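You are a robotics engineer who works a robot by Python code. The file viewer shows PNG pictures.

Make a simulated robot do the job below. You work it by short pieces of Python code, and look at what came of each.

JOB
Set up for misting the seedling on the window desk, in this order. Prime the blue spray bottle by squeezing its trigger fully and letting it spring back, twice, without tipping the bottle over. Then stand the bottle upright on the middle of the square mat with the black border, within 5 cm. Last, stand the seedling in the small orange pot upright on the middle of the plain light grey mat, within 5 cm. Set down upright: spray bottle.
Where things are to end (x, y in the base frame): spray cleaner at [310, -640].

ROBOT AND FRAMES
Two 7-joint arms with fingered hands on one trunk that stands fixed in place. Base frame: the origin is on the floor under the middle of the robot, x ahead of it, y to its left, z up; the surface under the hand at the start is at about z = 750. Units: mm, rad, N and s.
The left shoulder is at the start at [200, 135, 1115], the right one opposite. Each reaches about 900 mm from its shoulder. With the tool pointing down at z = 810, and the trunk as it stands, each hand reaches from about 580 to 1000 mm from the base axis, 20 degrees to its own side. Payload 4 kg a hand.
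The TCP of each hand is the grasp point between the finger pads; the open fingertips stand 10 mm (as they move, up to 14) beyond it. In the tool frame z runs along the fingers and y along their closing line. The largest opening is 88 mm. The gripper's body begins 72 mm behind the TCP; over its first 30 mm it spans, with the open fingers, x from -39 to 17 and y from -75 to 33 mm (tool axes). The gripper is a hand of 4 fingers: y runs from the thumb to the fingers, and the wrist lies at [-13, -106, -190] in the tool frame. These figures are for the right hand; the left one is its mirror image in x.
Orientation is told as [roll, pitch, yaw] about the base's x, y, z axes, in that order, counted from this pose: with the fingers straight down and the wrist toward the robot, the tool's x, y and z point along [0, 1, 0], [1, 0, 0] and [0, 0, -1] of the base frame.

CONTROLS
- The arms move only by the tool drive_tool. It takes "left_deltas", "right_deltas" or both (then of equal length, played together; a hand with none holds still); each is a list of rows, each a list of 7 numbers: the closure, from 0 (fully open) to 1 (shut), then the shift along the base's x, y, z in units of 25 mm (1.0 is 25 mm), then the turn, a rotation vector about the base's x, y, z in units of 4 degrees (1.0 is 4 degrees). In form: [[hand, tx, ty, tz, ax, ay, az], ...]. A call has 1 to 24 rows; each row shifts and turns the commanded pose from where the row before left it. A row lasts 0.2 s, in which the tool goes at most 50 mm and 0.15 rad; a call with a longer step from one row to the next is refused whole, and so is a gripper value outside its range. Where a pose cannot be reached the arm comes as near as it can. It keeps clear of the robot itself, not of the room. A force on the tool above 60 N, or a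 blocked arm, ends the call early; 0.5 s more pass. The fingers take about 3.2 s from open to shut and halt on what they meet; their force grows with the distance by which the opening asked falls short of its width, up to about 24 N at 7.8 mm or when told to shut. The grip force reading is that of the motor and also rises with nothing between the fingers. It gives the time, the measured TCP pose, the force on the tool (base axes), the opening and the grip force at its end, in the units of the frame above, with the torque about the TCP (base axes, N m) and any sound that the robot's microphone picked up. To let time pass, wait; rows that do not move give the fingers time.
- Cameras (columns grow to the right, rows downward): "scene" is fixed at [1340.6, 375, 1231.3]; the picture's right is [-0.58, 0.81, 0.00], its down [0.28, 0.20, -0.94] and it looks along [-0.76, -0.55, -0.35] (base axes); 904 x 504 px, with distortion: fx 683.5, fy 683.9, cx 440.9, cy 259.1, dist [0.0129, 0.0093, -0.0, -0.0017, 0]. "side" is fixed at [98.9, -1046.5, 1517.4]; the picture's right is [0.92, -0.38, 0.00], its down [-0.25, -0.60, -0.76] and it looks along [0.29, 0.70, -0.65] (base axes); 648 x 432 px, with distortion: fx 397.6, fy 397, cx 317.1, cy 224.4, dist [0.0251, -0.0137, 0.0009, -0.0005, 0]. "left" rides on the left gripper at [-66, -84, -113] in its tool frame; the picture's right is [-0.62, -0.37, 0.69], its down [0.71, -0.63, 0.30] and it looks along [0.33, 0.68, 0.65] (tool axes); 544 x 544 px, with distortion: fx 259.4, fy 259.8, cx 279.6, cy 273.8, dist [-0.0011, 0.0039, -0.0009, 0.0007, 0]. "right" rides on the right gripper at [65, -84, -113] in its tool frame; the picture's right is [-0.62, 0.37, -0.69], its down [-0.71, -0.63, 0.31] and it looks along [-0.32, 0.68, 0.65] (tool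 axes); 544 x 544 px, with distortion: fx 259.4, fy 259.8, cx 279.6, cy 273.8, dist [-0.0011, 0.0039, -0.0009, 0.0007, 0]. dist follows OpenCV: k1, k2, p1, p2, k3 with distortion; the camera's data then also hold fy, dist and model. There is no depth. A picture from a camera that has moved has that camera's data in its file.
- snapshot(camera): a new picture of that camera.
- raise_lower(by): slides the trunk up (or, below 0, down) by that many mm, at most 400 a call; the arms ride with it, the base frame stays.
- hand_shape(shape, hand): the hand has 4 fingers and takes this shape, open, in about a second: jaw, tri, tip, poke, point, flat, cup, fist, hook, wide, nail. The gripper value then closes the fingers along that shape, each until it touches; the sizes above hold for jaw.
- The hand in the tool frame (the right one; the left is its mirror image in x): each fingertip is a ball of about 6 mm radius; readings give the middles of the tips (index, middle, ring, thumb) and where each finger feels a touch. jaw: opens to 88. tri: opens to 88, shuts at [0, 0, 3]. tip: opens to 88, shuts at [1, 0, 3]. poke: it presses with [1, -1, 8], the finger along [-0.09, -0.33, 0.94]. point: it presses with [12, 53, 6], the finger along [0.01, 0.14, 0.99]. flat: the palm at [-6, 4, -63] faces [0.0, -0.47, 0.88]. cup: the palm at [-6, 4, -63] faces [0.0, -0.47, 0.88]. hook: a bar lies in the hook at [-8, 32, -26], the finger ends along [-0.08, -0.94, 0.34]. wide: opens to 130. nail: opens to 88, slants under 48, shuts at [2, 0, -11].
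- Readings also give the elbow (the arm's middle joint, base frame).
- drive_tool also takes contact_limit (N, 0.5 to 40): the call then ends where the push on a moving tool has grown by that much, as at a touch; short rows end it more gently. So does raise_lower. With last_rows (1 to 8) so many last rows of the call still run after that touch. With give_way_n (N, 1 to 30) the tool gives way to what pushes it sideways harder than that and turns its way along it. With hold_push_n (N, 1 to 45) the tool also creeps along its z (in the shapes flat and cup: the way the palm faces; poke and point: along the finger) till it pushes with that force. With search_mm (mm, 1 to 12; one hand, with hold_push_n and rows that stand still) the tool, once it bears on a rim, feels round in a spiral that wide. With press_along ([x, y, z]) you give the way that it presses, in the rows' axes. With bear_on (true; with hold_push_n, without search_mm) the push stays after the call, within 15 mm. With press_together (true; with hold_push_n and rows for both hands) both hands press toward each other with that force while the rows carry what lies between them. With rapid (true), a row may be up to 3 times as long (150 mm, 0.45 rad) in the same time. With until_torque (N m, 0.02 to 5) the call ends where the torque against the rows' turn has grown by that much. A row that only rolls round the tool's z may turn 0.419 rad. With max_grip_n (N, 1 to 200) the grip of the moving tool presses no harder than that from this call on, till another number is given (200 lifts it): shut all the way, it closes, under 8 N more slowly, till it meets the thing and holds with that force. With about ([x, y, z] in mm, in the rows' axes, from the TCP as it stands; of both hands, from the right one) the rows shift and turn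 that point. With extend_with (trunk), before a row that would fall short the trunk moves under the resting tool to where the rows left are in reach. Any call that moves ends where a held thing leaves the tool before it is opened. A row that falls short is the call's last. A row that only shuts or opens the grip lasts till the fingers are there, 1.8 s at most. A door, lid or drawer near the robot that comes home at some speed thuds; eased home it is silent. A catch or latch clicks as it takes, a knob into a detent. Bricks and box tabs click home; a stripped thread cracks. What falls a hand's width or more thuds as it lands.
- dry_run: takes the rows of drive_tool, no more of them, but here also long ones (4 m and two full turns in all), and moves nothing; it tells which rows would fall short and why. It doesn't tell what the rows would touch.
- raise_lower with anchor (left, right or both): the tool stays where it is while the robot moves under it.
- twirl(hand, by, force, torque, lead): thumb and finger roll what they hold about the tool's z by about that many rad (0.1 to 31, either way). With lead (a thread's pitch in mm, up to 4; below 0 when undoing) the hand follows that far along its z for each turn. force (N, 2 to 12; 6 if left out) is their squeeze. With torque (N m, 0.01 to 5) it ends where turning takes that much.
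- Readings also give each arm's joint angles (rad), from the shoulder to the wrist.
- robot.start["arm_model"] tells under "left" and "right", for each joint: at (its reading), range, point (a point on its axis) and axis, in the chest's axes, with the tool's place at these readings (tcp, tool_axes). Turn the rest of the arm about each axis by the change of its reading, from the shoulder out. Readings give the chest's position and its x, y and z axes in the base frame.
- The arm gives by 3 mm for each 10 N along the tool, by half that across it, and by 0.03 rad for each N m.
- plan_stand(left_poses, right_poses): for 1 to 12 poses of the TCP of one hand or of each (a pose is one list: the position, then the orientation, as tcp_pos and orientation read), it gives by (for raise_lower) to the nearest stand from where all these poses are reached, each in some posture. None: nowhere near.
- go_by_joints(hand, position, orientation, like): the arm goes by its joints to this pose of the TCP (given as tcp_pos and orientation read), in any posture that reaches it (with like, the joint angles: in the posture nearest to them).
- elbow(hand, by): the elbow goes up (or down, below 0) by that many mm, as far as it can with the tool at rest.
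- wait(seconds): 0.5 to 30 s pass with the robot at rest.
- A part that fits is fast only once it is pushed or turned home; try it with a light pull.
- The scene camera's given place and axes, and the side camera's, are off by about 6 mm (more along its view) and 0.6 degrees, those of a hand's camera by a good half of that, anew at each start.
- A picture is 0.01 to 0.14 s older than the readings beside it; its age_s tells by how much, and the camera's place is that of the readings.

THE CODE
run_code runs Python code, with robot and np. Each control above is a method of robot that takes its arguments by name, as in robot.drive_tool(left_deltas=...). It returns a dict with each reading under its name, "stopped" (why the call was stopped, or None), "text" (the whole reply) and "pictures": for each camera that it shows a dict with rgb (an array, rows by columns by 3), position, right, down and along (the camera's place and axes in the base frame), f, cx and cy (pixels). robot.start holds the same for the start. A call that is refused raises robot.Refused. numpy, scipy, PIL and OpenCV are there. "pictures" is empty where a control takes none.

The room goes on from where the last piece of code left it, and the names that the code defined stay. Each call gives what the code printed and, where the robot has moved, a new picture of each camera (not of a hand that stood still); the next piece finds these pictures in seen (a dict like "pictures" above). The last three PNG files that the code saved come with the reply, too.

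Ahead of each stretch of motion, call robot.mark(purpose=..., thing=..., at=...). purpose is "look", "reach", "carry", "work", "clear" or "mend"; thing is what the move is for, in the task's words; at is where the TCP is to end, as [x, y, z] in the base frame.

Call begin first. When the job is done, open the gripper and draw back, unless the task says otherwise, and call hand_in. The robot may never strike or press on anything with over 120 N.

Request:
begin()

```text
The code runs in /workdir/runs/start0.
time: 0.0
left_tcp_pos: [630.5, 54.4, 1079.5]
left_orientation: [0.0, 0.002, 0.001]
left_contact_force: [-0.5, 0.1, 0.5]
left_moment: [0.0, -0.01, 0.01]
left_width: 87.4
left_finger_force: 0.1
left_shape: jaw
left_fingertips: [[-5.4, 49.3, 1.7], [8.7, 49.6, 3.0], [22.2, 49.8, -0.4], [-0.5, -50.1, 1.6]]
left_joint angles: [-0.201, 0.112, 0.009, 2.241, -0.695, 0.197, 0.852]
left_elbow: [274.3, 116.3, 1467.2]
right_tcp_pos: [383.2, -359.3, 1024.6]
right_orientation: [0.0, 0.002, 0.002]
right_contact_force: [0.1, -0.5, 0.6]
right_moment: [0.02, 0.01, -0.02]
right_width: 87.3
right_finger_force: 0.1
right_shape: jaw
right_fingertips: [[5.4, 49.1, 1.7], [-8.9, 50.0, 3.8], [-22.7, 50.0, 0.2], [0.4, -49.8, 0.7]]
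right_joint angles: [0.548, 0.077, -0.731, 2.56, 1.206, 0.721, -2.299]
right_elbow: [232.7, -182.8, 1472.1]
trunk travel left (down, up): [-570.0, 200.0]
chest position: [200.9, 0.4, 1114.7]
chest axes: [[1.0, 0.0004, -0.0011], [-0.0004, 1.0, 0.0002], [0.0011, -0.0002, 1.0]]
at 0 s; pictures: scene, right, left, side
```

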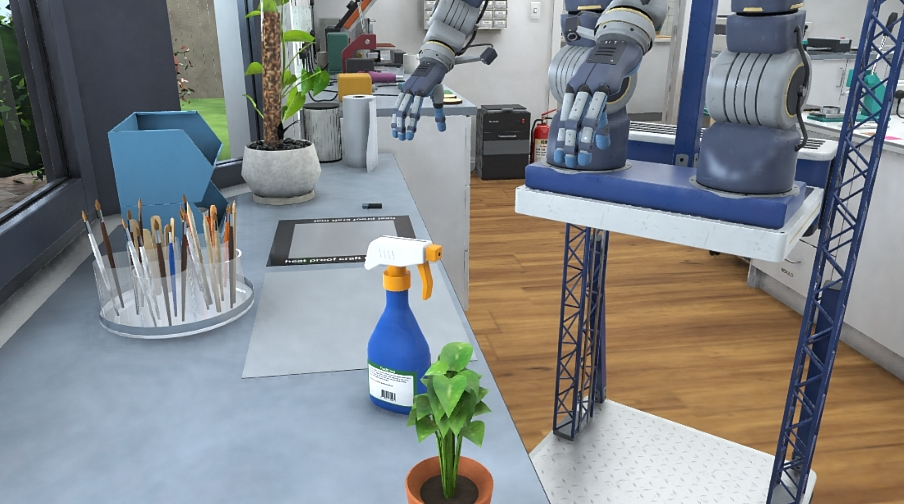

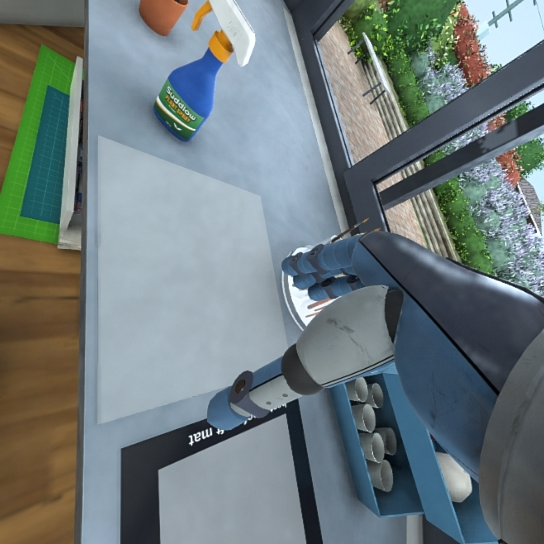

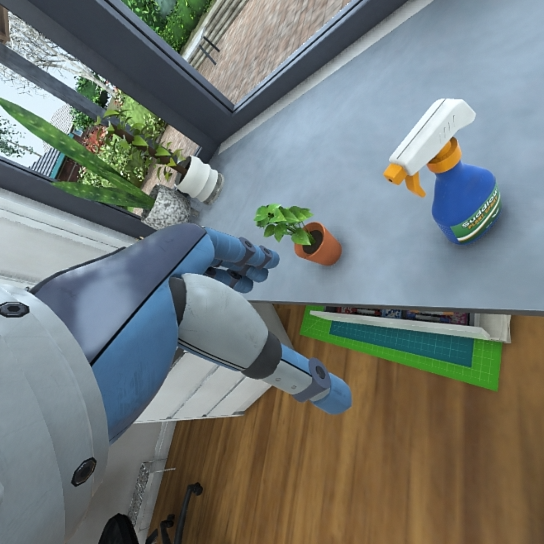

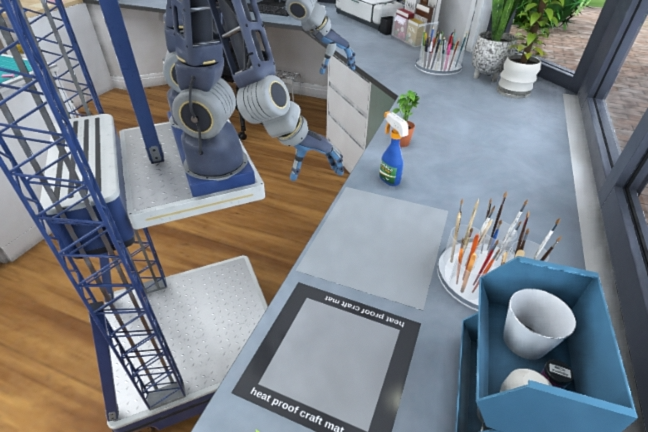

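```python
import cv2, os
from PIL import Image
from scipy.spatial.transform import Rotation as Rot
S=robot.start
print(S.keys())
P0=S['pictures']
for k,p in P0.items():
    print(k,{a:(b if a!='rgb' else b.shape) for a,b in p.items()})
print(S['arm_model'])
def crop(p,x0,y0,x1,y1,s,name,grid=None):
    im=p['rgb'][y0:y1,x0:x1]
    im=cv2.resize(im,None,fx=s,fy=s,interpolation=cv2.INTER_CUBIC).copy()
    if grid:
        for x in range((x0//grid+1)*grid,x1,grid):
            X=int((x-x0+0.5)*s); cv2.line(im,(X,0),(X,8),(255,0,0),1); cv2.putText(im,str(x),(X-12,20),0,0.35,(255,0,0),1)
        for y in range((y0//grid+1)*grid,y1,grid):
            Y=int((y-y0+0.5)*s); cv2.line(im,(0,Y),(8,Y),(255,0,0),1); cv2.putText(im,str(y),(10,Y+4),0,0.35,(255,0,0),1)
        for x in range((x0//grid+1)*grid,x1,grid):
            for y in range((y0//grid+1)*grid,y1,grid):
                cv2.circle(im,(int((x-x0+0.5)*s),int((y-y0+0.5)*s)),1,(255,0,0),-1)
    Image.fromarray(im).save(name)
crop(P0['scene'],340,220,520,504,4,'a.png',20)
crop(P0['left'],360,80,520,260,6,'b.png',20)
crop(P0['right'],120,0,280,160,6,'c.png',20)
```

```text
dict_keys(['stopped', 'text', 'time', 'left_tcp_pos', 'left_orientation', 'left_contact_force', 'left_moment', 'left_width', 'left_finger_force', 'left_shape', 'left_fingertips', 'left_joint angles', 'left_elbow', 'right_tcp_pos', 'right_orientation', 'right_contact_force', 'right_moment', 'right_width', 'right_finger_force', 'right_shape', 'right_fingertips', 'right_joint angles', 'right_elbow', 'trunk travel left (down, up)', 'chest position', 'chest axes', 'pictures', 'arm_model'])
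scene {'position': array([1340.6,  375. , 1231.3]), 'right': array([-0.582 ,  0.8132,  0.    ]), 'down': array([ 0.2822,  0.202 , -0.9379]), 'along': array([-0.7626, -0.5459, -0.347 ]), 'f': 683.5, 'cx': 440.9, 'cy': 259.1, 'fy': 683.9, 'dist': array([ 0.0129,  0.0093, -0.    , -0.0017,  0.    ]), 'model': 'radial', 'age_s': 0.08, 'rgb': (504, 904, 3)}
right {'position': array([ 301.5, -295.4, 1137.9]), 'right': array([ 0.3707, -0.6196,  0.6919]), 'down': array([-0.6307, -0.7148, -0.3024]), 'along': array([ 0.6818, -0.3242, -0.6558]), 'f': 259.4, 'cx': 279.6, 'cy': 273.8, 'fy': 259.8, 'dist': array([-0.0011,  0.0039, -0.0009,  0.0007,  0.    ]), 'model': 'radial', 'age_s': 0.018, 'rgb': (544, 544, 3)}
left {'position': array([ 546.7,  -12. , 1192.7]), 'right': array([-0.3689, -0.6189, -0.6934]), 'down': array([-0.6305,  0.7148, -0.3025]), 'along': array([ 0.6829,  0.3256, -0.6539]), 'f': 259.4, 'cx': 279.6, 'cy': 273.8, 'fy': 259.8, 'dist': array([-0.0011,  0.0039, -0.0009,  0.0007,  0.    ]), 'model': 'radial', 'age_s': 0.031, 'rgb': (544, 544, 3)}
side {'position': array([   98.9, -1046.5,  1517.4]), 'right': array([ 0.9232, -0.3843,  0.    ]), 'down': array([-0.2509, -0.6028, -0.7575]), 'along': array([ 0.2911,  0.6993, -0.6529]), 'f': 397.6, 'cx': 317.1, 'cy': 224.4, 'fy': 397.0, 'dist': array([ 0.0251, -0.0137,  0.0009, -0.0005,  0.    ]), 'model': 'radial', 'age_s': 0.096, 'rgb': (432, 648, 3)}
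{'left': {'at': [-0.20001, 0.11205, 0.0089, 2.24135, -0.69412, 0.19775, 0.85172], 'range': [[-2.16421, 2.16421], [-1.46608, 2.05949], [-2.56563, 2.56563], [0.03491, 2.56563], [-2.86234, 2.86234], [-2.00713, 2.00713], [-3.00197, 3.00197]], 'point': [[-1.1, 135.2, -149.5], [-1.2, 135.2, 0.5], [10.5, 132.9, 107.9], [73.8, 119.7, 354.6], [170.4, 99.2, 308.8], [321.3, 67.1, 155.7], [363.4, 67.1, 99.9]], 'axis': [[-0.0011, 0.0002, 1.0], [0.1986, 0.9801, 0.0], [-0.1085, 0.022, -0.9939], [0.2072, 0.9783, -0.001], [-0.6943, 0.1478, 0.7043], [0.6002, 0.6589, 0.4534], [-0.6028, 0.0, 0.7979]], 'slides': [False, False, False, False, False, False, False], 'tcp': [427.4, 54.5, -34.0], 'tool_axes': [[-0.0003, 1.0, -0.0002], [1.0, 0.0003, 0.0012], [0.0012, -0.0002, -1.0]]}, 'right': {'at': [0.54803, 0.07645, -0.73112, 2.56005, 1.20672, 0.71995, -2.29808], 'range': [[-2.16421, 2.16421], [-1.46608, 2.05949], [-2.56563, 2.56563], [0.03491, 2.56563], [-2.86234, 2.86234], [-2.00713, 2.00713], [-3.00197, 3.00197]], 'point': [[-1.1, -134.8, -149.5], [-1.2, -134.8, 0.5], [5.7, -139.0, 108.3], [32.4, -184.4, 357.8], [53.1, -265.2, 288.0], [75.6, -372.2, 100.2], [117.8, -372.2, 44.3]], 'axis': [[0.0011, -0.0002, -1.0], [0.521, 0.8536, 0.0004], [0.064, -0.0395, 0.9972], [0.9562, 0.2885, -0.05], [0.1034, -0.4925, -0.8641], [0.5964, -0.6646, 0.4501], [0.6026, 0.0003, -0.798]], 'slides': [False, False, False, False, False, False, False], 'tcp': [181.7, -359.6, -89.5], 'tool_axes': [[-0.0005, 1.0, 0.0], [1.0, 0.0005, 0.001], [0.001, 0.0, -1.0]]}}
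at 0 s; pictures: a.png, b.png, c.png
```

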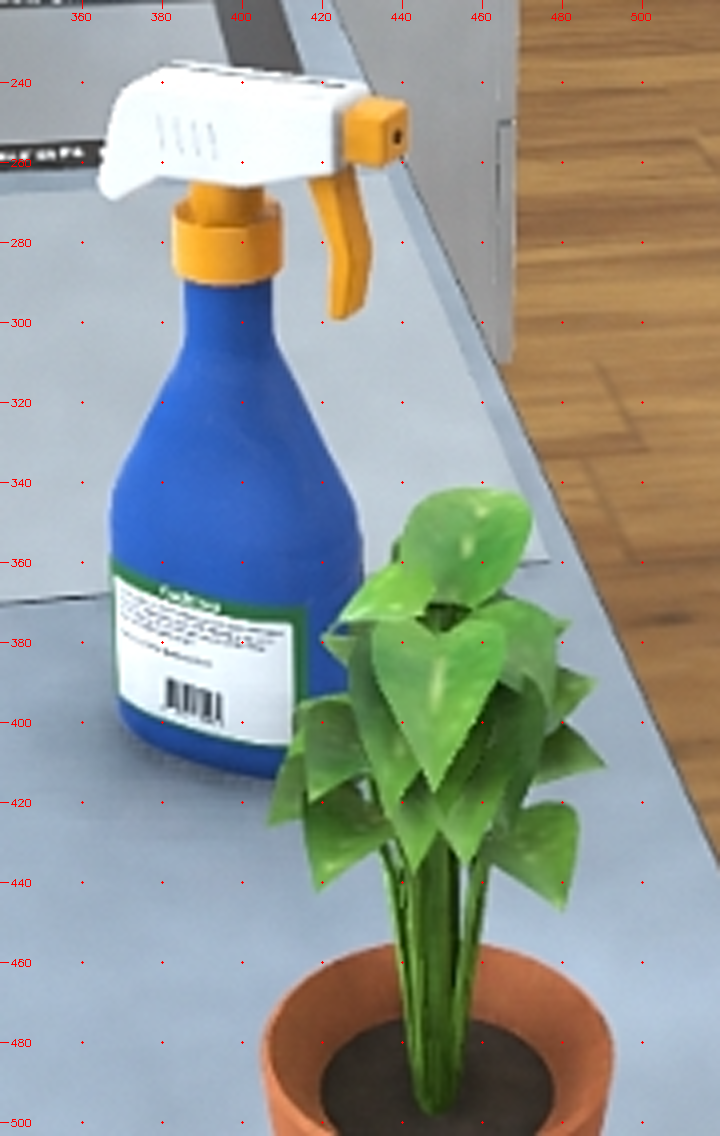

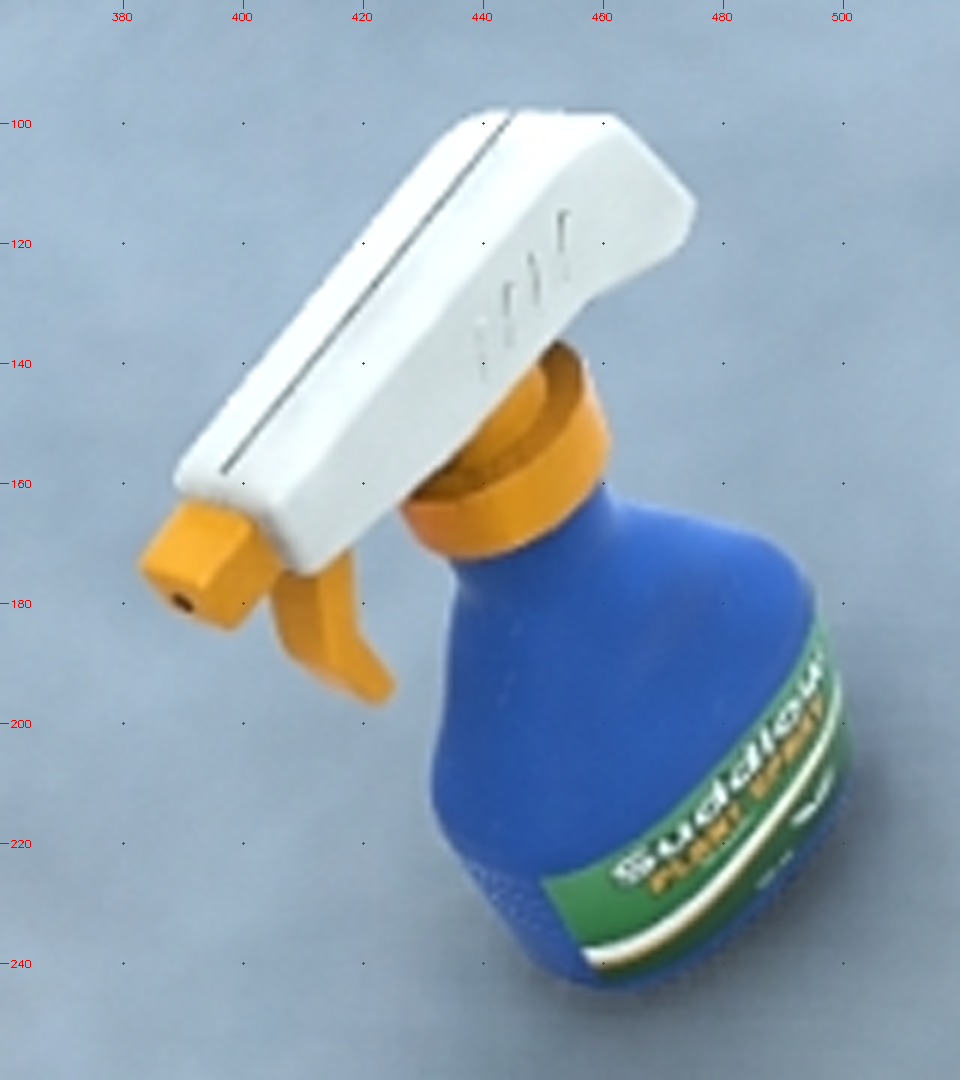

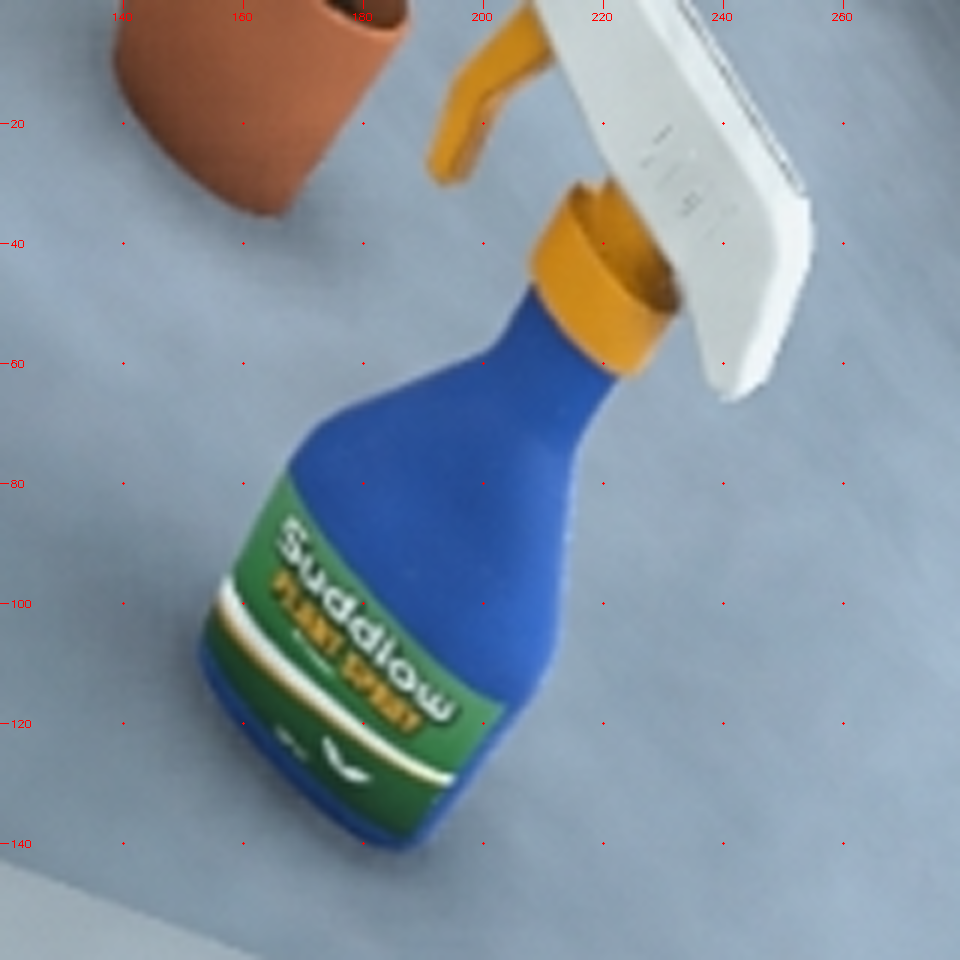

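```python
def K(p): return np.array([[p['f'],0,p['cx']],[0,p['fy'],p['cy']],[0,0,1.]])
def Rc(p): return np.array([p['right'],p['down'],p['along']])
def ray(p,u,v):
    xy=cv2.undistortPoints(np.array([[[u,v]]],float),K(p),np.array(p['dist'],float))[0,0]
    d=Rc(p).T@np.array([xy[0],xy[1],1]); return np.array(p['position'],float),d/np.linalg.norm(d)
def onz(p,u,v,z=750):
    o,d=ray(p,u,v); return o+d*(z-o[2])/d[2]
def proj(p,X):
    X=np.atleast_2d(np.array(X,float)); c=(X-p['position'])@Rc(p).T
    uv,_=cv2.projectPoints(c,np.zeros(3),np.zeros(3),K(p),np.array(p['dist'],float)); return uv[:,0]
def tri(obs):
    A=np.zeros((3,3));b=np.zeros(3)
    for p,u,v in obs:
        o,d=ray(p,u,v); M=np.eye(3)-np.outer(d,d); A+=M;b+=M@o
    X=np.linalg.solve(A,b)
    return X.round(1),[ (proj(p,X)[0]-[u,v]).round(1).tolist() for p,u,v in obs]
np.set_printoptions(suppress=True,precision=3,linewidth=150)
sc,L,R,sd=P0['scene'],P0['left'],P0['right'],P0['side']
print('nozzle',tri([(sc,438.7,253.3),(L,390,179.7)]))
print('trig tip',tri([(sc,425.5,298.5),(L,422.5,195),(R,193.5,29)]))
print('collar',tri([(sc,396.3,279),(L,444,155),(R,220,46)]))
crop(sd,360,80,440,200,8,'a.png',10)
crop(sd,220,180,460,432,4,'b.png',20)
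crop(L,240,190,360,280,8,'c.png',10)
```

```text
nozzle (array([744.5, -59.9, 968.2]), [[-3.7, -2.3], [-0.8, 5.1]])
trig tip (array([746.7, -79.4, 906. ]), [[-4.6, -1.0], [0.6, 3.3], [-1.1, -2.4]])
collar (array([ 750.7, -119.7,  923.2]), [[-4.2, -1.2], [0.9, 3.5], [-0.9, -2.2]])
at 0 s; pictures: a.png, b.png, c.png
```

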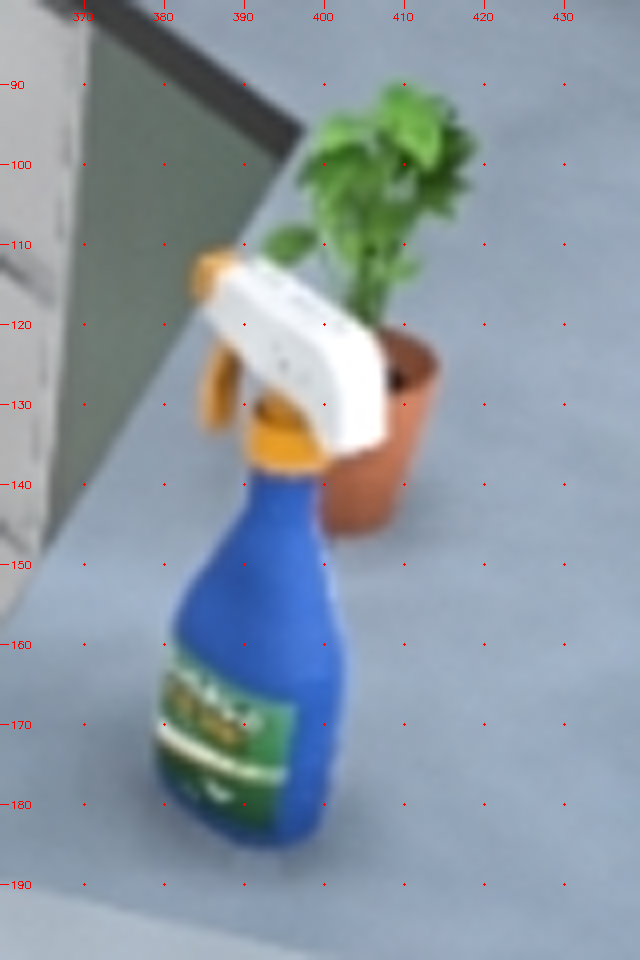

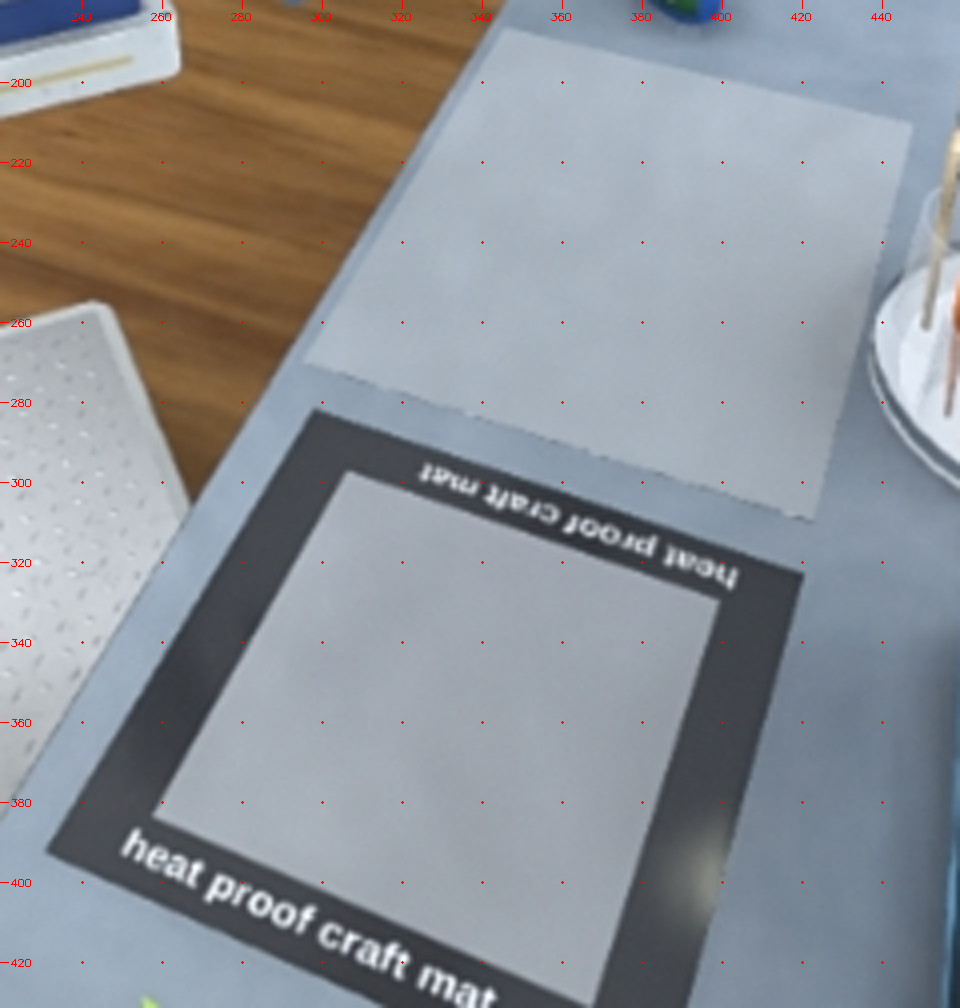

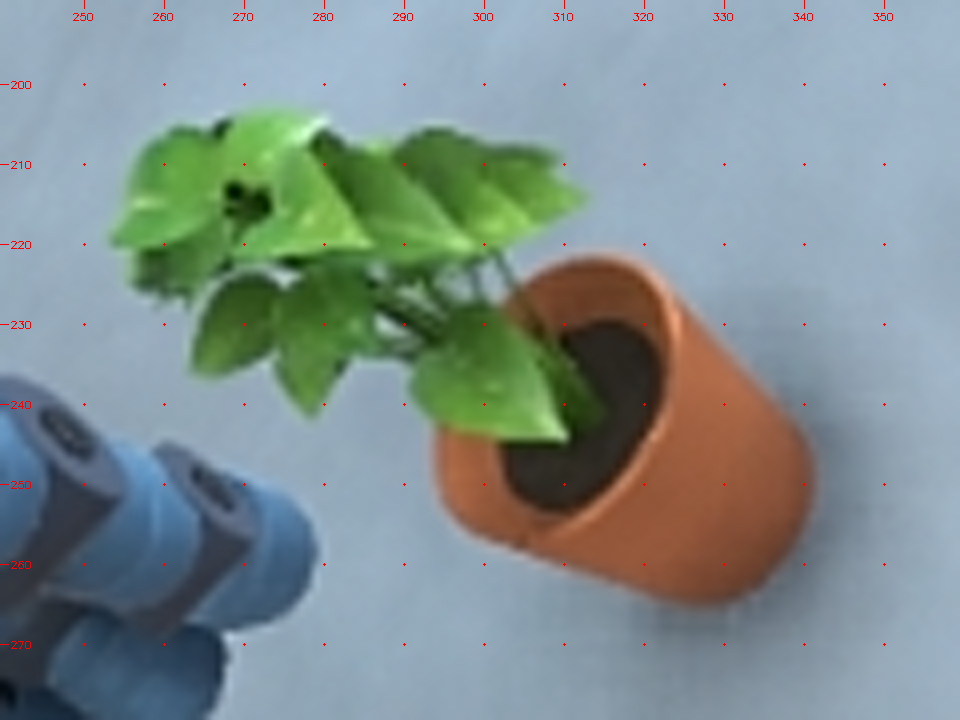

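```python
crop(sc,380,70,630,180,5,'a.png',10)
crop(sc,230,200,490,390,4,'b.png',20)
crop(sd,280,30,370,190,7,'c.png',10)
R0=np.array([[0,1,0],[1,0,0],[0,0,-1.]]).T
def Rtool(o): return Rot.from_euler('xyz',o).as_matrix()@R0
def tips(r,h): return np.array(r[h+'_tcp_pos'])+np.array(r[h+'_fingertips'])@Rtool(r[h+'_orientation']).T
for h in ('left','right'):
    print(h,tips(S,h)); print(proj(sc,tips(S,h))); print(proj(sd,tips(S,h))); print(proj(P0[h],tips(S,h)))
```

```text
left [[ 679.802   49.049 1077.701]
 [ 680.085   63.15  1076.401]
 [ 680.278   76.65  1079.8  ]
 [ 580.397   53.85  1078.   ]]
[[551.977 158.38 ]
 [563.728 161.246]
 [575.542 159.671]
 [594.157 144.307]]
[[354.671  70.366]
 [352.675  69.262]
 [350.857  66.707]
 [324.286  74.338]]
[[269.635 266.122]
 [259.197 280.303]
 [245.025 291.605]
 [336.837 405.277]]
right [[ 432.286 -353.802 1022.802]
 [ 433.21  -368.1   1020.7  ]
 [ 433.245 -381.9   1024.3  ]
 [ 333.398 -359.    1024.   ]]
[[403.205 136.698]
 [396.346 137.127]
 [390.043 134.188]
 [434.961 127.803]]
[[335.379 168.843]
 [338.367 172.749]
 [341.056 174.556]
 [295.313 179.047]]
[[286.71  265.4  ]
 [297.028 279.723]
 [311.743 291.476]
 [218.624 406.251]]
at 0 s; pictures: a.png, b.png, c.png
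```

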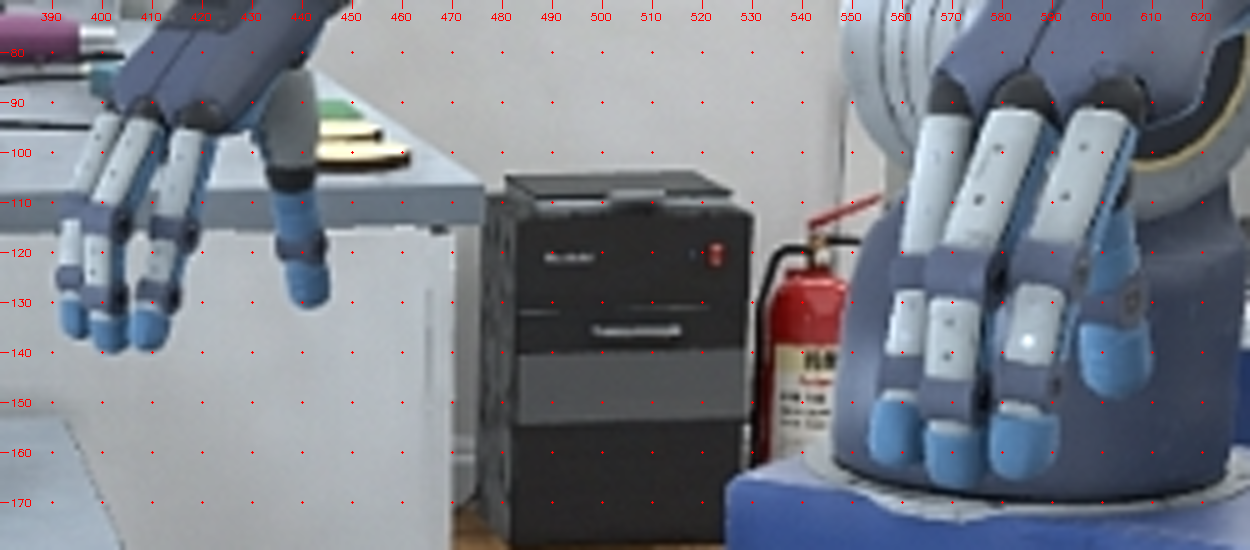

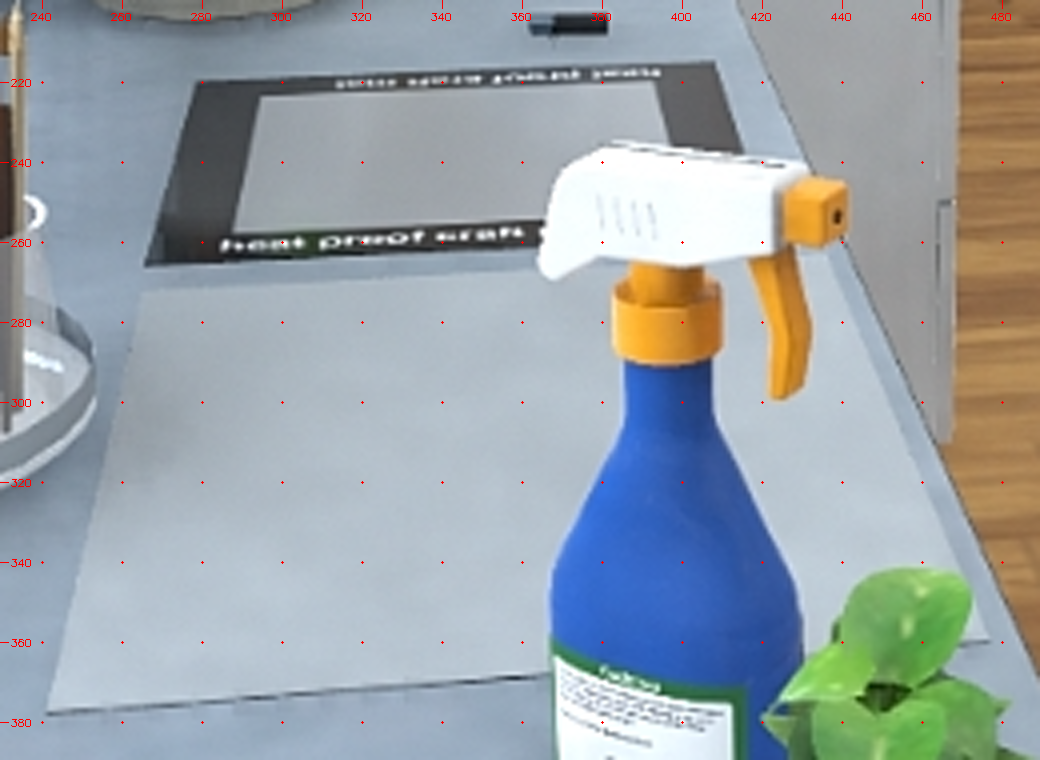

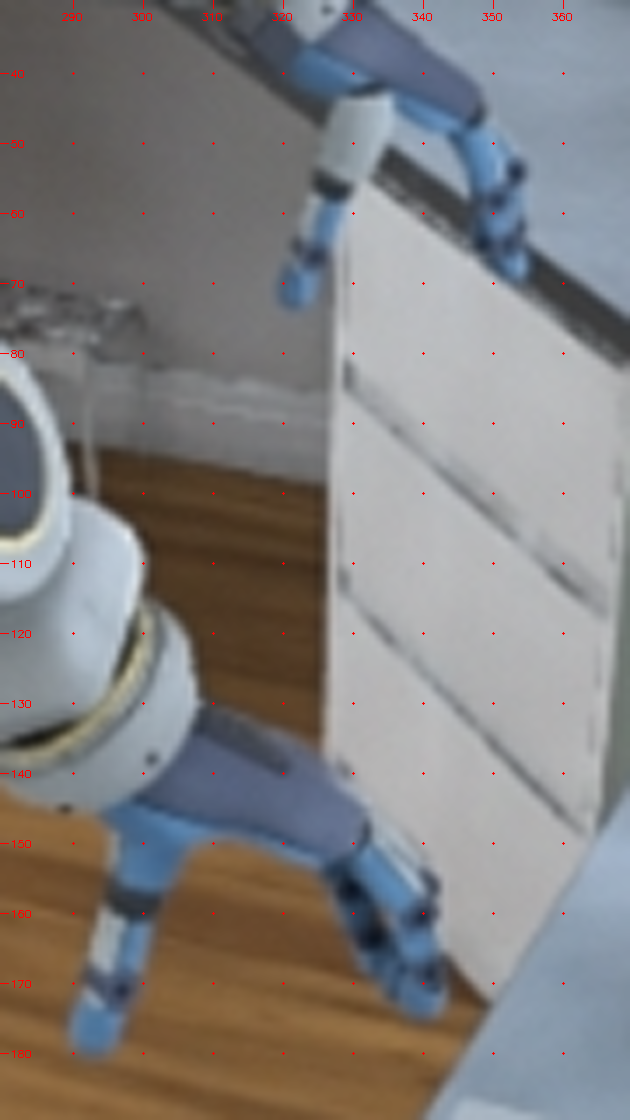

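```python
crop(R,80,120,320,320,4,'a.png',20)
crop(R,80,340,340,544,4,'b.png',20)
crop(L,200,220,380,430,5,'c.png',20)
```

```text
at 0 s; pictures: a.png, b.png, c.png
```

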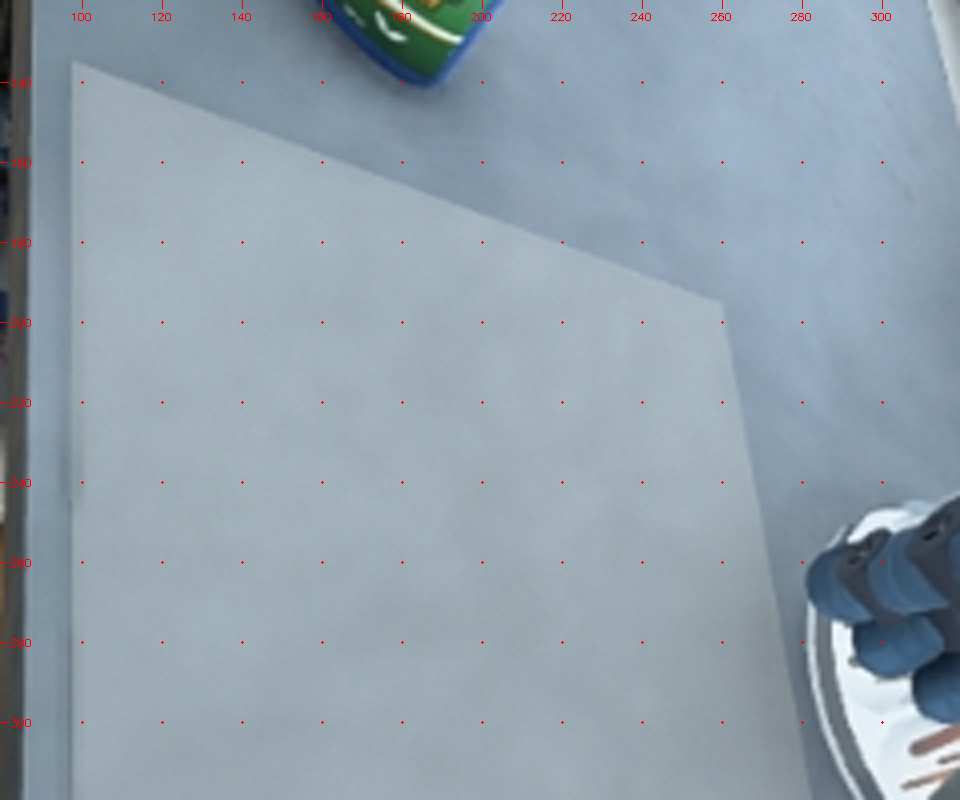

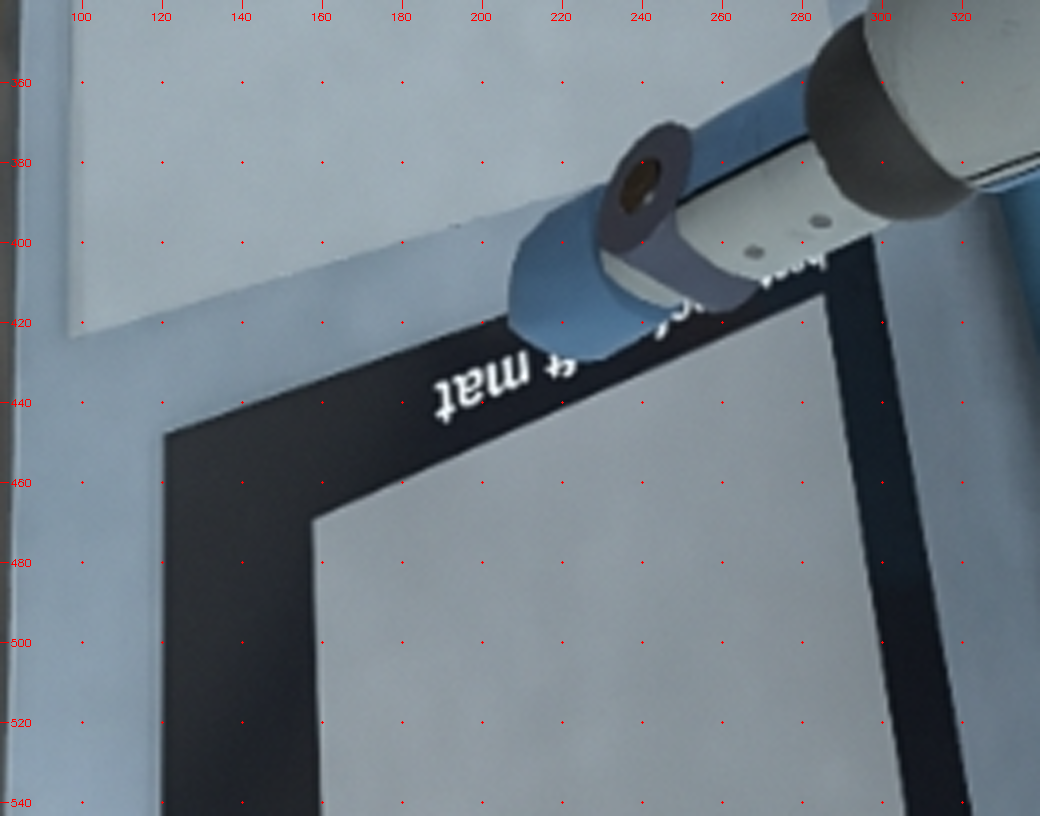

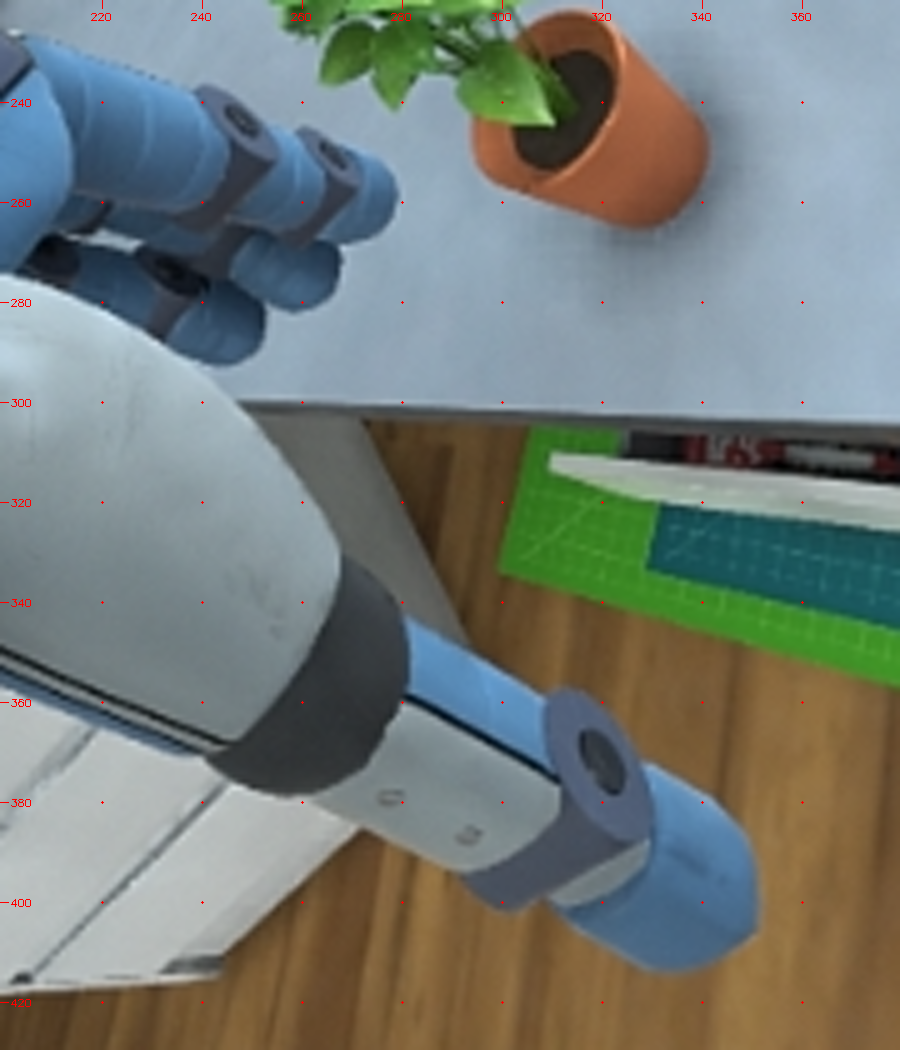

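```python
from scipy.optimize import least_squares
TL,TR=tips(S,'left'),tips(S,'right')
known=[('scene',TL[0],559,158),('scene',TL[1],570.3,162),('scene',TL[2],584,160.3),('scene',TL[3],602.8,143.5),
('scene',TR[0],409.6,136.5),('scene',TR[1],401.6,137),('scene',TR[2],395,134.3),('scene',TR[3],441.3,127.7),
('side',TL[3],322,71),('side',TR[3],292.8,177),('side',TR[2],339.8,172),('side',TL[0],352.7,67.3),
('left',TL[0],270,259.5),('left',TL[1],258.5,273.5),('left',TL[2],244,284),('left',TL[3],336.5,397.5),
('right',TR[0],290,266),('right',TR[1],301.5,280.5),('right',TR[2],316,291.5),('right',TR[3],223,412)]
pts={
'gA':[('scene',477,359.5),('side',345.7,186.5),('right',97.3,134.6)],
'gB':[('scene',241,377.6),('side',447.5,210.5),('right',260,195.4)],
'gC':[('scene',264.8,272.4),('side',423,309.5)],
'gD':[('side',295,270),('right',96.8,424)],
'bA':[('side',298,281.5),('right',120.5,448)],
'bB':[('scene',265.5,266),('side',420.5,323),('right',297.5,398.3)],
'bD':[('scene',408.3,214.6),('side',231,392)],
'iA':[('side',306,297.2),('right',157.5,469.5)],
'iB':[('scene',287.7,257.6),('side',399.3,329.5),('right',285.5,412.5)],
'iC':[('scene',294.7,223.6),('side',367.3,431)],
'iD':[('scene',393,219.7),('side',257.6,383.4)],
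'noz':[('scene',438.7,253.3),('left',390,179.7)],
'ttip':[('scene',425.5,298.3),('left',422.5,195),('right',193.8,28.5),('side',386.5,133)],
'col':[('scene',396.3,279),('left',444,155),('right',220,46),('side',395.7,134)],
'stem':[('scene',448.5,497),('left',313.5,241)],
}
cams=['scene','side','left','right']
def corr(p,c):
    q=dict(p); Rm=Rc(p); U,_,Vt=np.linalg.svd(Rm); Rm=U@Vt
    q['position']=np.array(p['position'])+Rm.T@c[:3]
    Rn=Rot.from_rotvec(c[3:]).as_matrix()@Rm
    q['right'],q['down'],q['along']=Rn; return q
names=list(pts)
X0=np.array([tri([(P0[c],u,v) for c,u,v in pts[n]])[0] for n in names])
def res(x):
    C={c:corr(P0[c],x[6*i:6*i+6]) for i,c in enumerate(cams)}
    X=x[25:].reshape(-1,3); r=[]
    for i,c in enumerate(cams):
        s=1 if i<2 else .55
        r+=list(x[6*i:6*i+3]/(np.array([4,4,7])*s))+list(x[6*i+3:6*i+6]/(0.007*s))
    for c,T,u,v in known: r+=list((proj(C[c],T)[0]-[u,v])/(1.0 if c in('scene','side') else 2.5))
    for n,Xi in zip(names,X):
        for c,u,v in pts[n]: r+=list((proj(C[c],Xi)[0]-[u,v])/(0.6 if n not in('col','stem') else 1.2))
        if n[0] in 'gbi': r.append((Xi[2]-x[24])/0.7)
    r.append((x[24]-751)/4)
    return np.array(r)
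sol=least_squares(res,np.r_[np.zeros(24),751,X0.ravel()],x_scale='jac')
print(sol.cost,len(sol.fun),sol.x[24]); CC={c:sol.x[6*i:6*i+6] for i,c in enumerate(cams)}; print(CC)
XP=dict(zip(names,sol.x[25:].reshape(-1,3)))
for n in names: print(n,XP[n])
C0={c:corr(P0[c],CC[c]) for c in cams}
print('grey',np.mean([XP['g'+k] for k in 'ABCD'],0),'black',np.mean([XP['i'+k] for k in 'ABCD'],0))
```

```text
65.54603807368986 152 752.9687791483575
{'scene': array([-1.734, -0.254,  8.024, -0.001,  0.006,  0.002]), 'side': array([ 0.836,  3.119,  0.718,  0.003, -0.003, -0.007]), 'left': array([ 0.087,  3.207, -0.79 ,  0.004, -0.001,  0.001]), 'right': array([-2.086, -0.41 ,  1.357, -0.004, -0.001, -0.   ])}
gA [ 599.818 -100.399  753.205]
gB [ 830.849 -333.143  752.995]
gC [ 548.775 -616.241  753.012]
gD [ 319.369 -381.296  752.851]
bA [ 312.608 -420.347  752.788]
bB [ 515.003 -651.857  752.802]
bD [  88.584 -634.379  753.138]
iA [ 313.36  -474.636  752.797]
iB [ 471.418 -638.894  753.011]
iC [ 299.761 -803.641  753.051]
iD [ 141.606 -638.203  753.067]
noz [746.049 -61.855 966.382]
ttip [747.025 -79.797 905.997]
col [ 751.904 -120.005  922.398]
stem [922.415  77.14  813.404]
grey [ 574.703 -357.77   753.016] black [ 306.536 -638.844  752.982]
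at 0 s; pictures: none, as the robot has not moved
```

```python
sc,L,R,sd=C0['scene'],C0['left'],C0['right'],C0['side']
print('seam front',tri([(sc,425,240.7),(L,396.5,158.3)]))
print('seam rear',tri([(sc,383,235),(L,445,98.5)]))
for z in (976,980,984): print(z,onz(L,396.5,158.3,z),onz(L,445,98.5,z))
B0=np.array([751.9,-120.0,0]); ang=np.radians(96.5); nd=np.array([np.cos(ang),np.sin(ang),0]); sdn=np.array([-nd[1],nd[0],0])
def rect(p,O,a,b,ra,rb,s=5,grid=10):
    A,Bm=np.meshgrid(np.arange(ra[0],ra[1],1/s),np.arange(rb[1],rb[0],-1/s))
    X=O+A[...,None]*a+Bm[...,None]*b
    uv=proj(p,X.reshape(-1,3)).reshape(A.shape+(2,)).astype(np.float32)
    im=cv2.remap(p['rgb'],uv[...,0],uv[...,1],cv2.INTER_CUBIC).copy()
    for x in range((ra[0]//grid+1)*grid,ra[1],grid):
        cv2.putText(im,str(x),(int((x-ra[0])*s)-10,12),0,0.35,(255,0,0),1)
        for y in range((rb[0]//grid+1)*grid,rb[1],grid):
            cv2.circle(im,(int((x-ra[0])*s),int((rb[1]-y)*s)),1,(255,0,0),-1)
    for y in range((rb[0]//grid+1)*grid,rb[1],grid): cv2.putText(im,str(y),(0,int((rb[1]-y)*s)+4),0,0.35,(255,0,0),1)
    return im
ez=np.array([0,0,1.])
Image.fromarray(np.hstack([rect(p,B0,nd,ez,(-70,75),(850,1000),4) for p in (sc,R,L)])).save('a.png')
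Image.fromarray(np.hstack([rect(p,B0,nd,ez,(-70,75),(730,1000),3) for p in (sc,R,sd)])).save('b.png')
# pot rim
for z in (820,825,830,835,840):
    a=[onz(sc,*uv,z) for uv in [(405,484),(493,482),(448,455.3),(420,463),(478,463)]]
    b=[onz(L,*uv,z) for uv in [(314,221.3),(324,228),(323,241),(316,252),(306,257.5),(297,254),(294,246),(305,224.5)]]
    for pp in (a,b):
        pp=np.array(pp)[:,:2]; s_=least_squares(lambda c:np.linalg.norm(pp-c[:2],axis=1)-c[2],[922,77,40]); print(z,s_.x,s_.cost)
```

```text
seam front (array([748.4, -78.9, 978.4]), [[0.2, 0.2], [0.0, -0.4]])
seam rear (array([ 753.2, -139.7,  976.3]), [[-1.1, -1.1], [-0.3, 2.3]])
976 [750.438 -79.379 976.   ] [ 755.152 -141.838  976.   ]
980 [746.621 -78.095 980.   ] [ 751.247 -139.399  980.   ]
984 [742.803 -76.812 984.   ] [ 747.342 -136.96   984.   ]
820 [912.621  71.81   40.199] 0.20673265795508705
820 [932.925  77.617  40.085] 0.832070131927715
825 [917.793  75.447  39.708] 0.2017059643726243
825 [927.702  76.44   39.547] 0.8098640264730619
830 [922.965  79.084  39.216] 0.19674113713646194
830 [922.479  75.263  39.008] 0.7879582580739114
835 [928.137  82.722  38.724] 0.19183817624654986
835 [917.255  74.085  38.47 ] 0.7663528267298487
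840 [933.309  86.359  38.232] 0.186997081702918
840 [912.032  72.908  37.931] 0.7450477324411476
at 0 s; pictures: a.png, b.png
```

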